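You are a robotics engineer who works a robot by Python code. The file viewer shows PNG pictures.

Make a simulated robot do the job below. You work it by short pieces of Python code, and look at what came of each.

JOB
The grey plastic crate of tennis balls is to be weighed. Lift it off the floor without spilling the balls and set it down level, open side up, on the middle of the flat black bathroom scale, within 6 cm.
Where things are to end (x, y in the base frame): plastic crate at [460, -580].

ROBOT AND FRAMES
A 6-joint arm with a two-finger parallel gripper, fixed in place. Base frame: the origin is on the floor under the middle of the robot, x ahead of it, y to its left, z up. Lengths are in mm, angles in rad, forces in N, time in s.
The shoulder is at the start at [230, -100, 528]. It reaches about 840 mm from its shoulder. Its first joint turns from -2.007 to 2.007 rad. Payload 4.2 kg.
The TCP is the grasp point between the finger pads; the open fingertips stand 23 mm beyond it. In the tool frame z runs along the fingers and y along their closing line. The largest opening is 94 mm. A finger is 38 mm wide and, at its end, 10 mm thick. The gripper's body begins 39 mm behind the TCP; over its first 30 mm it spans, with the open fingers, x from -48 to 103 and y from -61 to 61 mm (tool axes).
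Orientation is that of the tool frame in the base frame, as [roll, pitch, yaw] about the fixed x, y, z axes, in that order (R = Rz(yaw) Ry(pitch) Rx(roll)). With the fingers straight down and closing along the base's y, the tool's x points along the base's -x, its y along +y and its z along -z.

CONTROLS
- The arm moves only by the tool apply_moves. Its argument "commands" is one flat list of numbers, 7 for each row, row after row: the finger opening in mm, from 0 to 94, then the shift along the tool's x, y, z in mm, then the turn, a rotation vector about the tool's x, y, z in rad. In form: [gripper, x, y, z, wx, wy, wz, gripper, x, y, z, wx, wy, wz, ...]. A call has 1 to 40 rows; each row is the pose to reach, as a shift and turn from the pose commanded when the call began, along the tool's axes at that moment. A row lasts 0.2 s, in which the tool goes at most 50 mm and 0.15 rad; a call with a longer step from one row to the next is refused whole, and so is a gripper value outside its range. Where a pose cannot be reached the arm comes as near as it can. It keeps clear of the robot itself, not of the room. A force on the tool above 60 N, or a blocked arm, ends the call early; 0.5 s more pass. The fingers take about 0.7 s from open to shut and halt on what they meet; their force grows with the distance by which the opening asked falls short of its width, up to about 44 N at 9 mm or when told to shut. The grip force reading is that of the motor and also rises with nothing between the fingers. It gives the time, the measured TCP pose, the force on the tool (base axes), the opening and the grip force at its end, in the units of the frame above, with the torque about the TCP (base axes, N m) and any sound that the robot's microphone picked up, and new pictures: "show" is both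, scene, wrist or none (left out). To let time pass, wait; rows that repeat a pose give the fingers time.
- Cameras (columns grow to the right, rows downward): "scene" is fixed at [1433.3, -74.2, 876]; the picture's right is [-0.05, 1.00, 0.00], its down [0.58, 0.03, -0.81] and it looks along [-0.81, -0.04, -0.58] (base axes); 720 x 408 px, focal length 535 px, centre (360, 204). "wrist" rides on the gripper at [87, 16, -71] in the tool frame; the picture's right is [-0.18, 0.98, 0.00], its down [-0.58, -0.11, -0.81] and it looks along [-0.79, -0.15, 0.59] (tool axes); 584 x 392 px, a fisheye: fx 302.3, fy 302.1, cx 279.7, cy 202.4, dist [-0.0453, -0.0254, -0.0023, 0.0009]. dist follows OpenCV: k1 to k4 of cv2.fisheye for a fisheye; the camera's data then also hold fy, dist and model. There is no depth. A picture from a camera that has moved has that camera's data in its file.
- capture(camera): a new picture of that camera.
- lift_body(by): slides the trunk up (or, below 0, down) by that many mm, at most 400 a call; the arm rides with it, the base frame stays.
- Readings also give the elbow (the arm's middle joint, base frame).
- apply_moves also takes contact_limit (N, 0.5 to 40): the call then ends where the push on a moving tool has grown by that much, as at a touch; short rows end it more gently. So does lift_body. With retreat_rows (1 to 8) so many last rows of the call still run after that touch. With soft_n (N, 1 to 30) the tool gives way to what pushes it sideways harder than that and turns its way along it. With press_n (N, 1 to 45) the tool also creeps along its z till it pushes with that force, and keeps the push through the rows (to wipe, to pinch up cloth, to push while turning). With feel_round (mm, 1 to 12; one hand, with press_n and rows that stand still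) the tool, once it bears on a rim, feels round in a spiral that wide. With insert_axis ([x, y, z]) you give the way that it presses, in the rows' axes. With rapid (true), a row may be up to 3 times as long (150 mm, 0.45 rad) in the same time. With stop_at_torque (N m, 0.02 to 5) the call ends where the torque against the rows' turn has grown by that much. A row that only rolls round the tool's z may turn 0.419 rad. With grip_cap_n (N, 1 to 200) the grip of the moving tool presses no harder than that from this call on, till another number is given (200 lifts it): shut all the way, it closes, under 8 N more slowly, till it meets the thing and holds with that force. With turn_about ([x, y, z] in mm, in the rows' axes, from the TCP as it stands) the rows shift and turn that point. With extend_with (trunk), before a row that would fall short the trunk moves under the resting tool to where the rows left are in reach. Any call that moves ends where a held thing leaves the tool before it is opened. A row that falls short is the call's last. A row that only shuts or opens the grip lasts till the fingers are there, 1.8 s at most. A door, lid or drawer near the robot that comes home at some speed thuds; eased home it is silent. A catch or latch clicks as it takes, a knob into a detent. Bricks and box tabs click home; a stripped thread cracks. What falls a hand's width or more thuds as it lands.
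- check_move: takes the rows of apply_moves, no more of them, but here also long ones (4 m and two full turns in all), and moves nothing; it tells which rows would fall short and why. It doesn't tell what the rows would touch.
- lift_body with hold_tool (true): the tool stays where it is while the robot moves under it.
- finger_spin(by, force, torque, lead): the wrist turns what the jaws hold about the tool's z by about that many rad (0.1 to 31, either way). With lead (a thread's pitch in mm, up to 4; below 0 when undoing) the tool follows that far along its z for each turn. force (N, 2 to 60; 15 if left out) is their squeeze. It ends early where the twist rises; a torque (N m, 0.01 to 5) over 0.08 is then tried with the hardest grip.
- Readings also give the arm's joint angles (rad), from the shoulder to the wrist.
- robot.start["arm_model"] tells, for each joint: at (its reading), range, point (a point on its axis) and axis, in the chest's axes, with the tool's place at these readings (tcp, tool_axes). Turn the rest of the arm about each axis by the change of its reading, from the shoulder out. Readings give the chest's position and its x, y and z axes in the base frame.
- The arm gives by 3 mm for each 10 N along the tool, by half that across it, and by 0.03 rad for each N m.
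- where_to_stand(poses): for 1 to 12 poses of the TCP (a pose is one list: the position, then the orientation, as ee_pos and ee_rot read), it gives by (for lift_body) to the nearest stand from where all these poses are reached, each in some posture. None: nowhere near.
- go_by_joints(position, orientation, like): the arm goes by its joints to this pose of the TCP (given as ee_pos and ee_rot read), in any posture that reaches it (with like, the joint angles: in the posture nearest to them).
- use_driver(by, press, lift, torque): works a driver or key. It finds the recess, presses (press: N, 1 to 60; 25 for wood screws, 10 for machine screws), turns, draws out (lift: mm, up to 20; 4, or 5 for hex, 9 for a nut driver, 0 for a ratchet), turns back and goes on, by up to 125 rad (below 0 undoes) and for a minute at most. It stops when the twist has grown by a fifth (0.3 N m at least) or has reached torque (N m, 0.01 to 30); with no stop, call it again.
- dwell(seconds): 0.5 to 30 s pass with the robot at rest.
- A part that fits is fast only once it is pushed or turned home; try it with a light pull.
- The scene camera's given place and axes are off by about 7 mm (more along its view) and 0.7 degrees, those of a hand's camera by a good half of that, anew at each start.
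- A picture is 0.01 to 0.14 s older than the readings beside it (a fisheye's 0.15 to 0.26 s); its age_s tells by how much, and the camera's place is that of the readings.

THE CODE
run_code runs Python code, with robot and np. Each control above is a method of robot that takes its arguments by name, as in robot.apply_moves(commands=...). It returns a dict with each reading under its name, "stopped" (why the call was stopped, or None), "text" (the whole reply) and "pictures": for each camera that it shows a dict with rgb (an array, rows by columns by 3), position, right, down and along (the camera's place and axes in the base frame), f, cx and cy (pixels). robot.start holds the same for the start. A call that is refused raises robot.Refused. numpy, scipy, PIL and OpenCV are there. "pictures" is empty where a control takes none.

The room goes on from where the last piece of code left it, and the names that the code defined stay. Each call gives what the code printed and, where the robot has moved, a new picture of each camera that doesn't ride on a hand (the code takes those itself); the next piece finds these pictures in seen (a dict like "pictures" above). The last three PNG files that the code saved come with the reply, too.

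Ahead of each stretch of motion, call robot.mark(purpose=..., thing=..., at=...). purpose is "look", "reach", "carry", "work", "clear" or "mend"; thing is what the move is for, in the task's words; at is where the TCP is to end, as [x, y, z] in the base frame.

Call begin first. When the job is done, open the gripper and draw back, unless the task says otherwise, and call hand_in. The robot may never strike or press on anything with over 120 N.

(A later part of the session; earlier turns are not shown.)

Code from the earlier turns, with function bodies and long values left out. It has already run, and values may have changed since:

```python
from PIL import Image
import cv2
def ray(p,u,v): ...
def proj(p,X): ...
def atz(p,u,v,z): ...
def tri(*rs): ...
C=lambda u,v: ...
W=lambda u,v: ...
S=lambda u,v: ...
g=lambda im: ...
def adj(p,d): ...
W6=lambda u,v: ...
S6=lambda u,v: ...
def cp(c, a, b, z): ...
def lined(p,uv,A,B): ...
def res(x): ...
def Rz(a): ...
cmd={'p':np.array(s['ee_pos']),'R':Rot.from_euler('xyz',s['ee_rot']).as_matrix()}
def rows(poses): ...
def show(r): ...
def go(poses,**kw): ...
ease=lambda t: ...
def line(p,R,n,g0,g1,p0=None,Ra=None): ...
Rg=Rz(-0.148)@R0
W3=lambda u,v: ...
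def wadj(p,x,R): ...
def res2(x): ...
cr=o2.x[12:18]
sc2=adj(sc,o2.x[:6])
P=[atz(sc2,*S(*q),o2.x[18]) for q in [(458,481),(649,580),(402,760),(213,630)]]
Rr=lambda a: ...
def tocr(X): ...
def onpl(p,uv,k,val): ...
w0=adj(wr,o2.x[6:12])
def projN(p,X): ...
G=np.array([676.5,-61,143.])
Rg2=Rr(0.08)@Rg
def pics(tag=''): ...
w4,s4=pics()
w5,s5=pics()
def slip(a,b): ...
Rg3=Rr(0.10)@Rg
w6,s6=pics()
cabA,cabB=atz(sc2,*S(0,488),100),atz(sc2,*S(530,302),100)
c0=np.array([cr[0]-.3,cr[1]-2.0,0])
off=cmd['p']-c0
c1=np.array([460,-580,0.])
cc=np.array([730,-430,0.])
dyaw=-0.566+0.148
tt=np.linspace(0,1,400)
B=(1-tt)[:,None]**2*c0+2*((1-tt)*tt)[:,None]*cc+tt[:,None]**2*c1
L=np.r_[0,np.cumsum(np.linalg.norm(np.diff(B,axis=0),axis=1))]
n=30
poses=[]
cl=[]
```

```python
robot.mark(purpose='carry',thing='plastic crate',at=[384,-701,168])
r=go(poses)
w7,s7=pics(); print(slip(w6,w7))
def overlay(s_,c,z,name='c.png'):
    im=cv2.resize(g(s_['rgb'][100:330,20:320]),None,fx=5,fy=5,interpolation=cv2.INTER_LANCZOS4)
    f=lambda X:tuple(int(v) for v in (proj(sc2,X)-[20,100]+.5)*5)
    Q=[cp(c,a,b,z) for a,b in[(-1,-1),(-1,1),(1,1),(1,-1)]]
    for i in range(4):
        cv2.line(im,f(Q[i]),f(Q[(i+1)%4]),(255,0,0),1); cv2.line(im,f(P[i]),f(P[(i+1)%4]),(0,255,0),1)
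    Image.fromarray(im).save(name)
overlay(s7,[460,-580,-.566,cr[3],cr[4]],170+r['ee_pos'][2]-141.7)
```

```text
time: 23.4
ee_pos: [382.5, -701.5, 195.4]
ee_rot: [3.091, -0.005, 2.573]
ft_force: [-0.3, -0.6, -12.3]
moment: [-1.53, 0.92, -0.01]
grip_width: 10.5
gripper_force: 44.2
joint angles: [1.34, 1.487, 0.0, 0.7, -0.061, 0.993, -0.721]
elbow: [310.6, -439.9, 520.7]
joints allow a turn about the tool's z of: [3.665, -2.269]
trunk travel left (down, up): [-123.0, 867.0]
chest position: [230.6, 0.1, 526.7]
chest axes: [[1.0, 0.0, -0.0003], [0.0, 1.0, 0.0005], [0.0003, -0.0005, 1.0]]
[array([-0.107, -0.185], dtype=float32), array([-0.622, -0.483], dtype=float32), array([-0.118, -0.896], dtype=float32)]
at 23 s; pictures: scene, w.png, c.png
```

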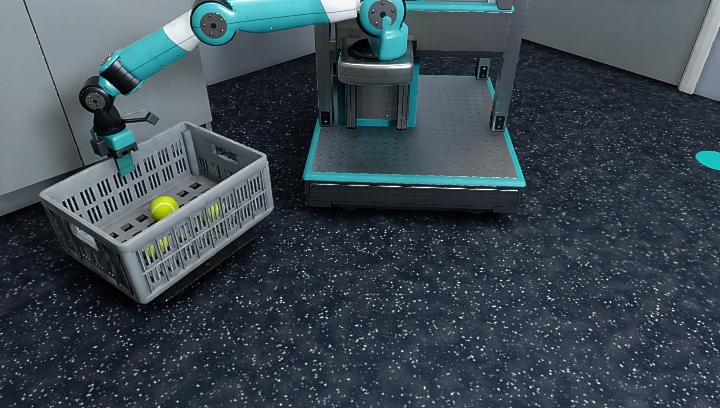

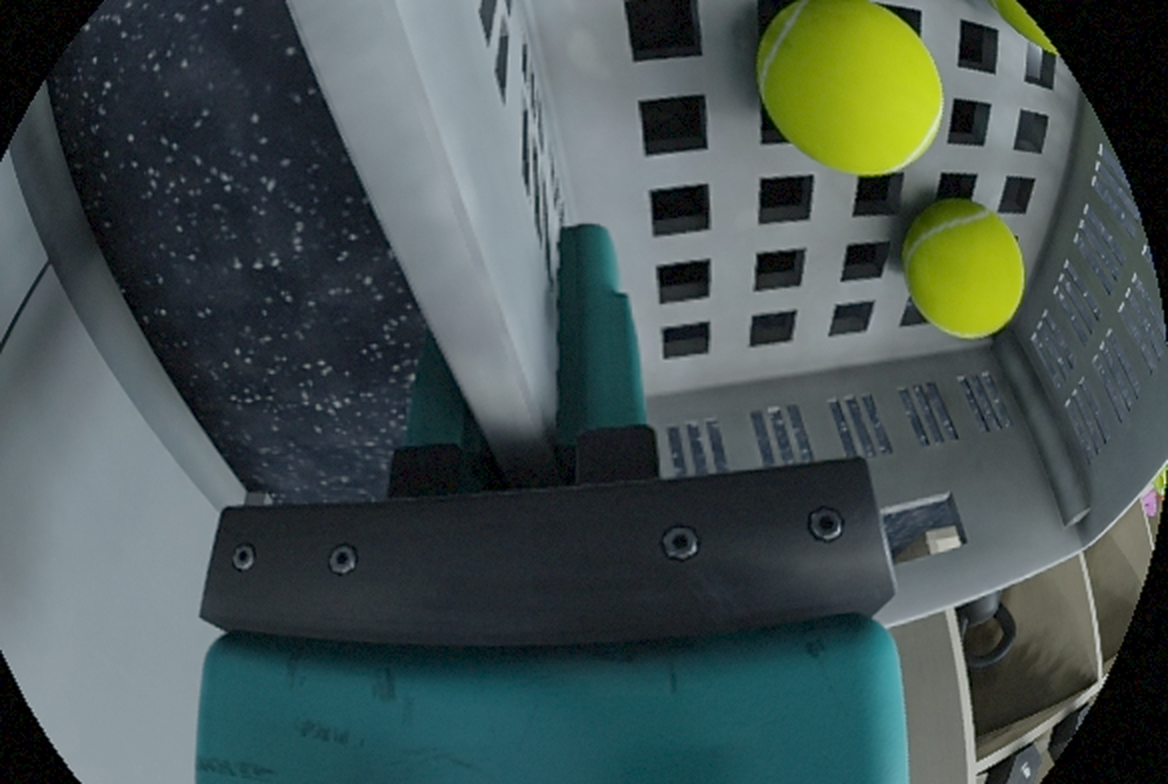

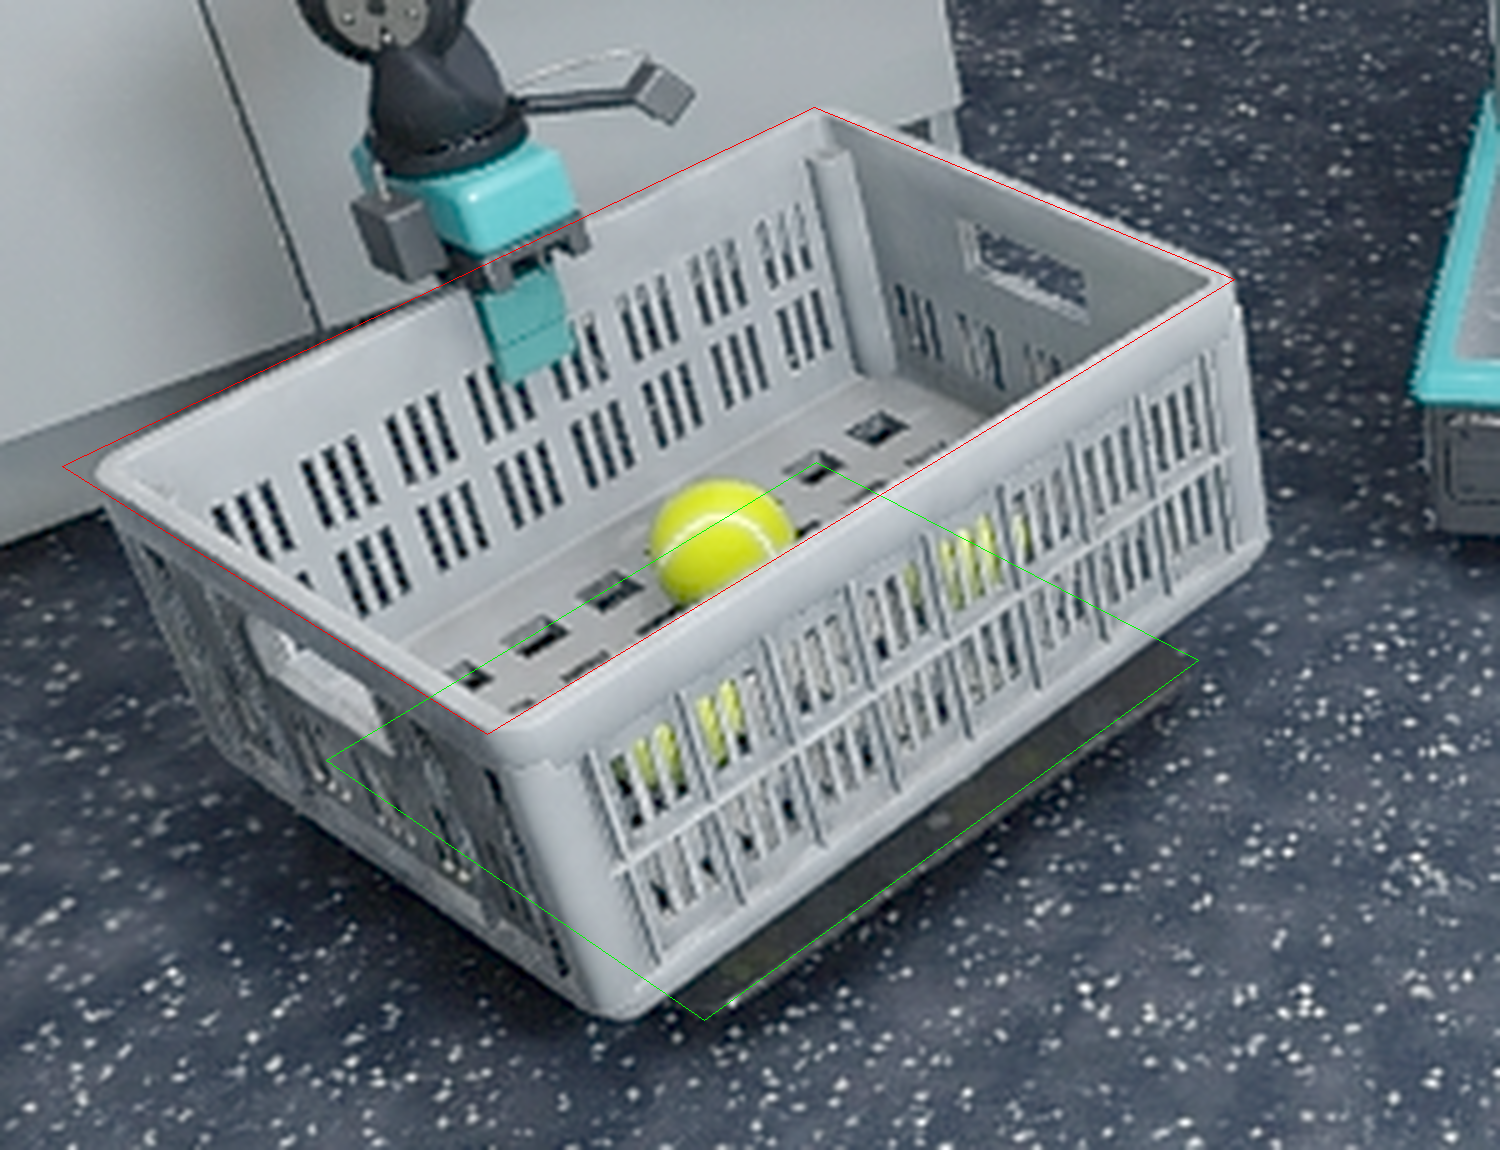

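```python
robot.mark(purpose='carry',thing='plastic crate',at=[384,-701,167])
p0=cmd['p'].copy()
zs=[2,6,10.5,15,19,22,24,25.5,27,28.5,30,31.5,33,34.5,36]
r=go([(0,p0-[0,0,z],cmd['R']) for z in zs],contact_limit=8)
w8,s8=pics(); print(slip(w7,w8))
overlay(s8,[460,-580,-.566,cr[3],cr[4]],196)
```

```text
time: 26.5
ee_pos: [380.4, -708.1, 166.3]
ee_rot: [3.089, 0.003, 2.578]
ft_force: [0.9, -0.3, -2.3]
moment: [-1.14, 1.61, 0.01]
grip_width: 10.4
gripper_force: 44.3
joint angles: [1.347, 1.639, 0.0, 0.459, -0.08, 1.073, -0.714]
elbow: [303.2, -438.1, 465.8]
joints allow a turn about the tool's z of: [3.665, -2.269]
trunk travel left (down, up): [-123.0, 867.0]
chest position: [230.6, 0.1, 526.8]
chest axes: [[1.0, 0.0, -0.0002], [0.0, 1.0, 0.0003], [0.0002, -0.0003, 1.0]]
stopped in row 13: the force on the tool changed by as much as was asked; the commanded pose now lies on the row's line, as far along as the tool got
[array([0.313, 0.026], dtype=float32), array([ 0.178, -0.071], dtype=float32), array([ 0.146, -0.022], dtype=float32)]
at 26 s; pictures: scene, w.png, c.png
```

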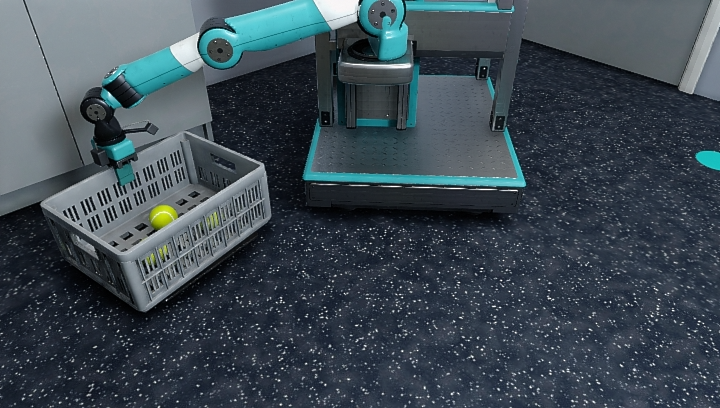

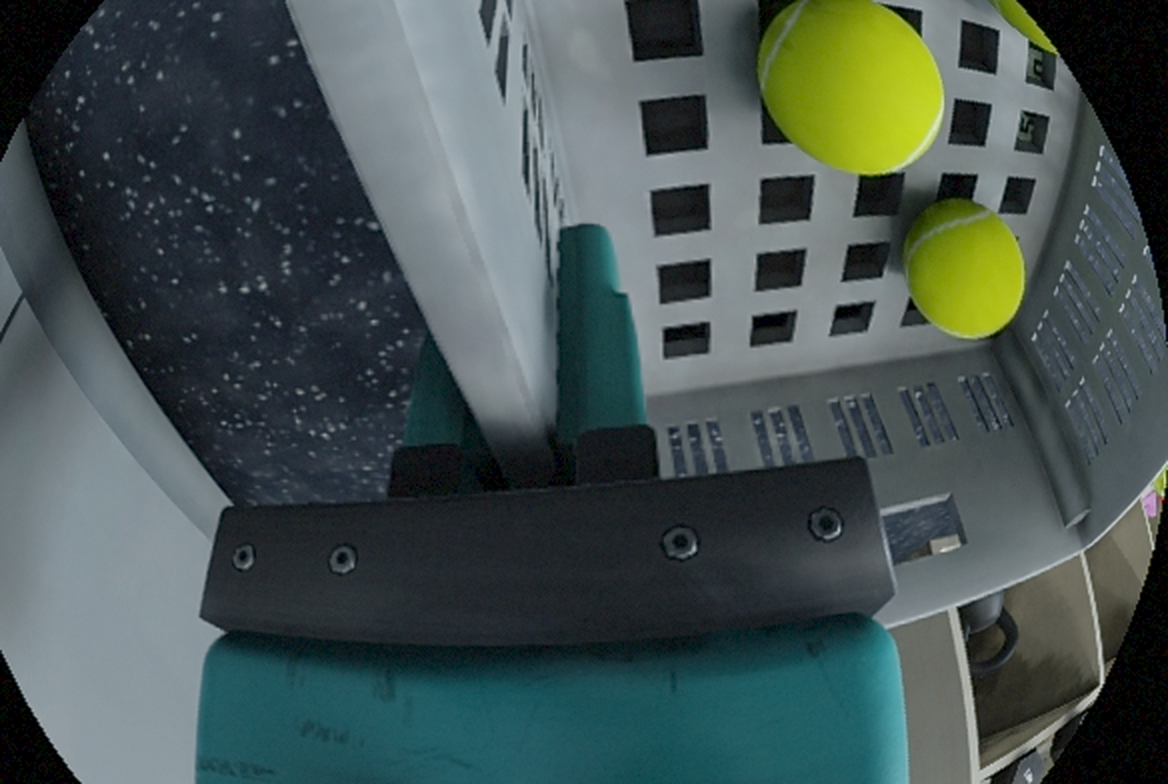

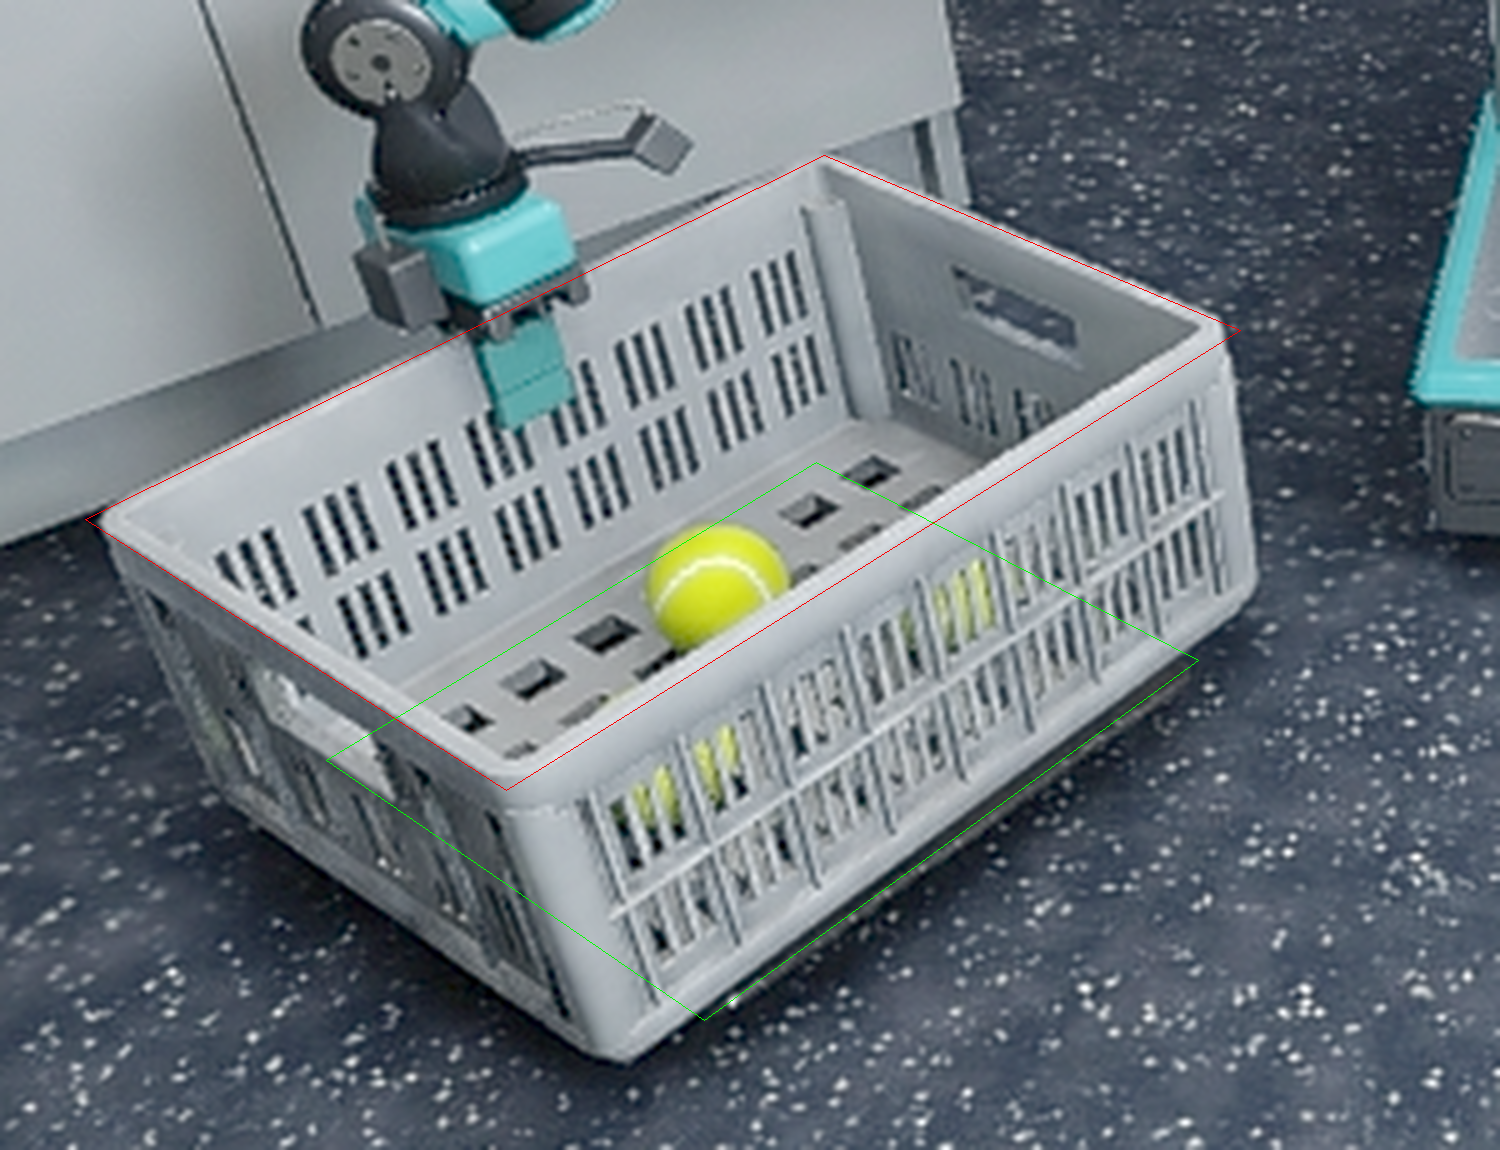

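```python
p0=cmd['p'].copy();R_=cmd['R']
end=p0+[0,0,130]
robot.mark(purpose='clear',thing='plastic crate',at=[float(v) for v in end])
r=go([(55,p0,R_)]+line(end,R_,8,55,55))
w9,s9=pics()
overlay(s9,[460,-580,-.566,cr[3],cr[4]],196)
```

```text
time: 29.6
ee_pos: [380.8, -705.1, 295.0]
ee_rot: [3.091, 0.008, 2.579]
ft_force: [-0.2, -0.6, 0.4]
moment: [0.0, -0.03, -0.01]
grip_width: 55.3
gripper_force: 0.1
joint angles: [1.349, 1.262, 0.0, 0.846, -0.084, 1.063, -0.714]
elbow: [307.4, -437.0, 597.5]
joints allow a turn about the tool's z of: [3.665, -2.269]
trunk travel left (down, up): [-123.0, 867.0]
chest position: [230.5, 0.2, 526.8]
chest axes: [[1.0, 0.0, 0.0], [0.0, 1.0, 0.0002], [0.0, -0.0002, 1.0]]
at 30 s; pictures: scene, w.png, c.png
```

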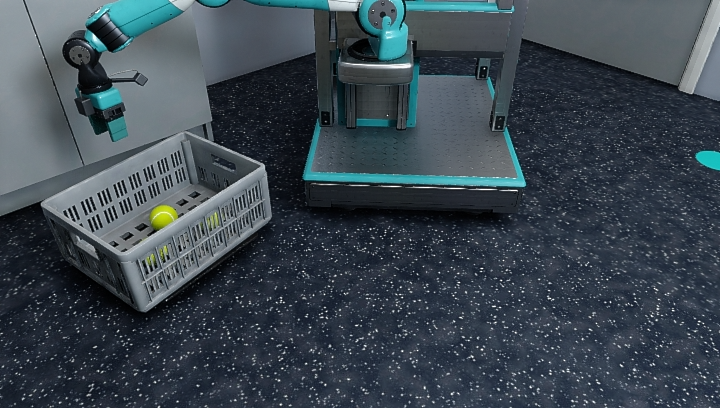

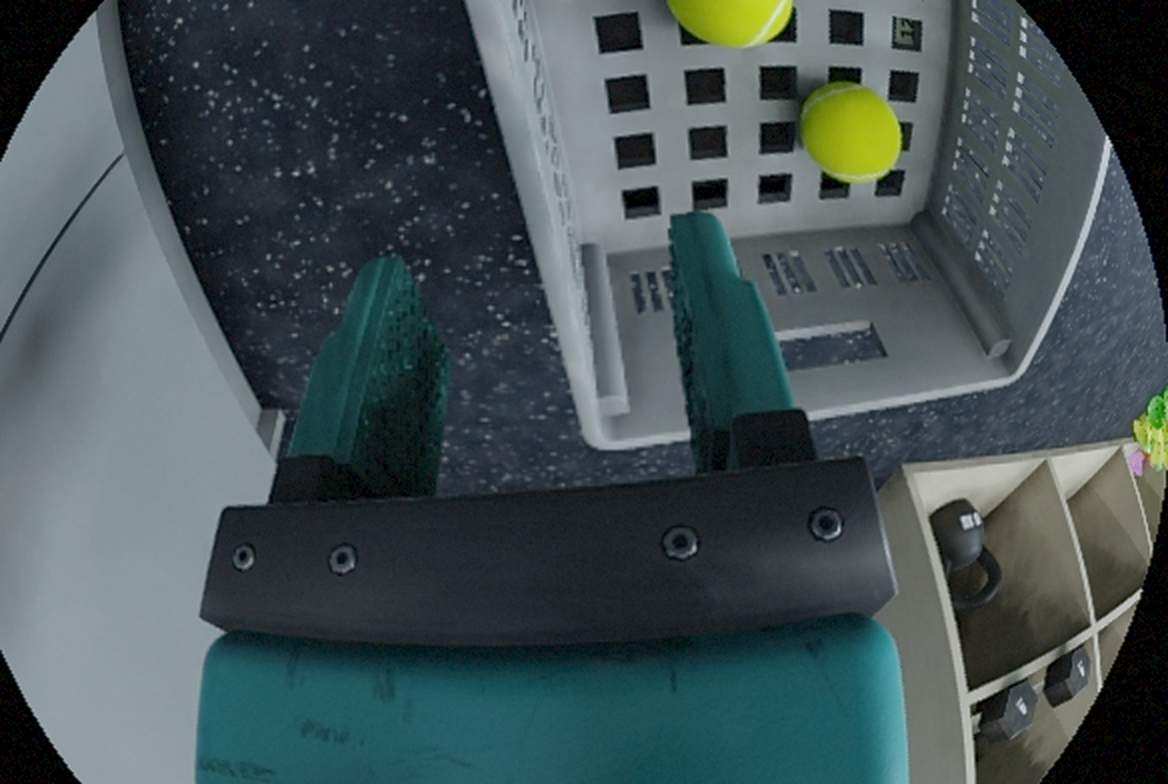

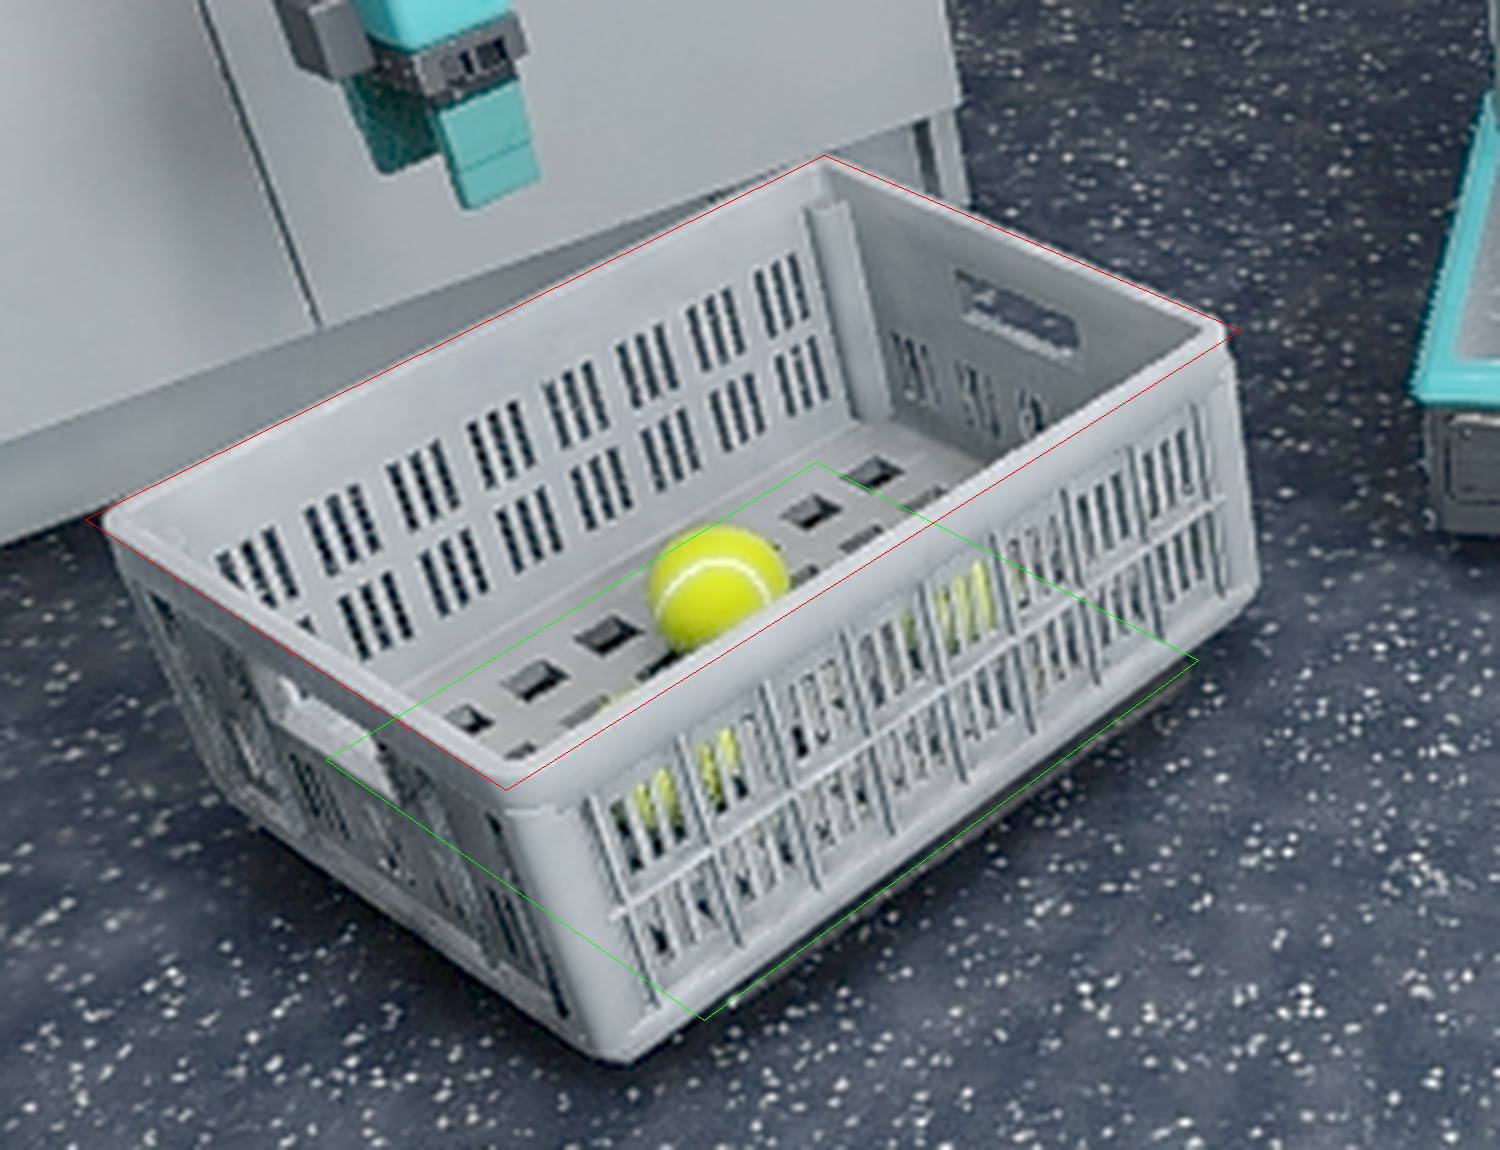

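Request:
hand_in()

```text
Handed in.
```

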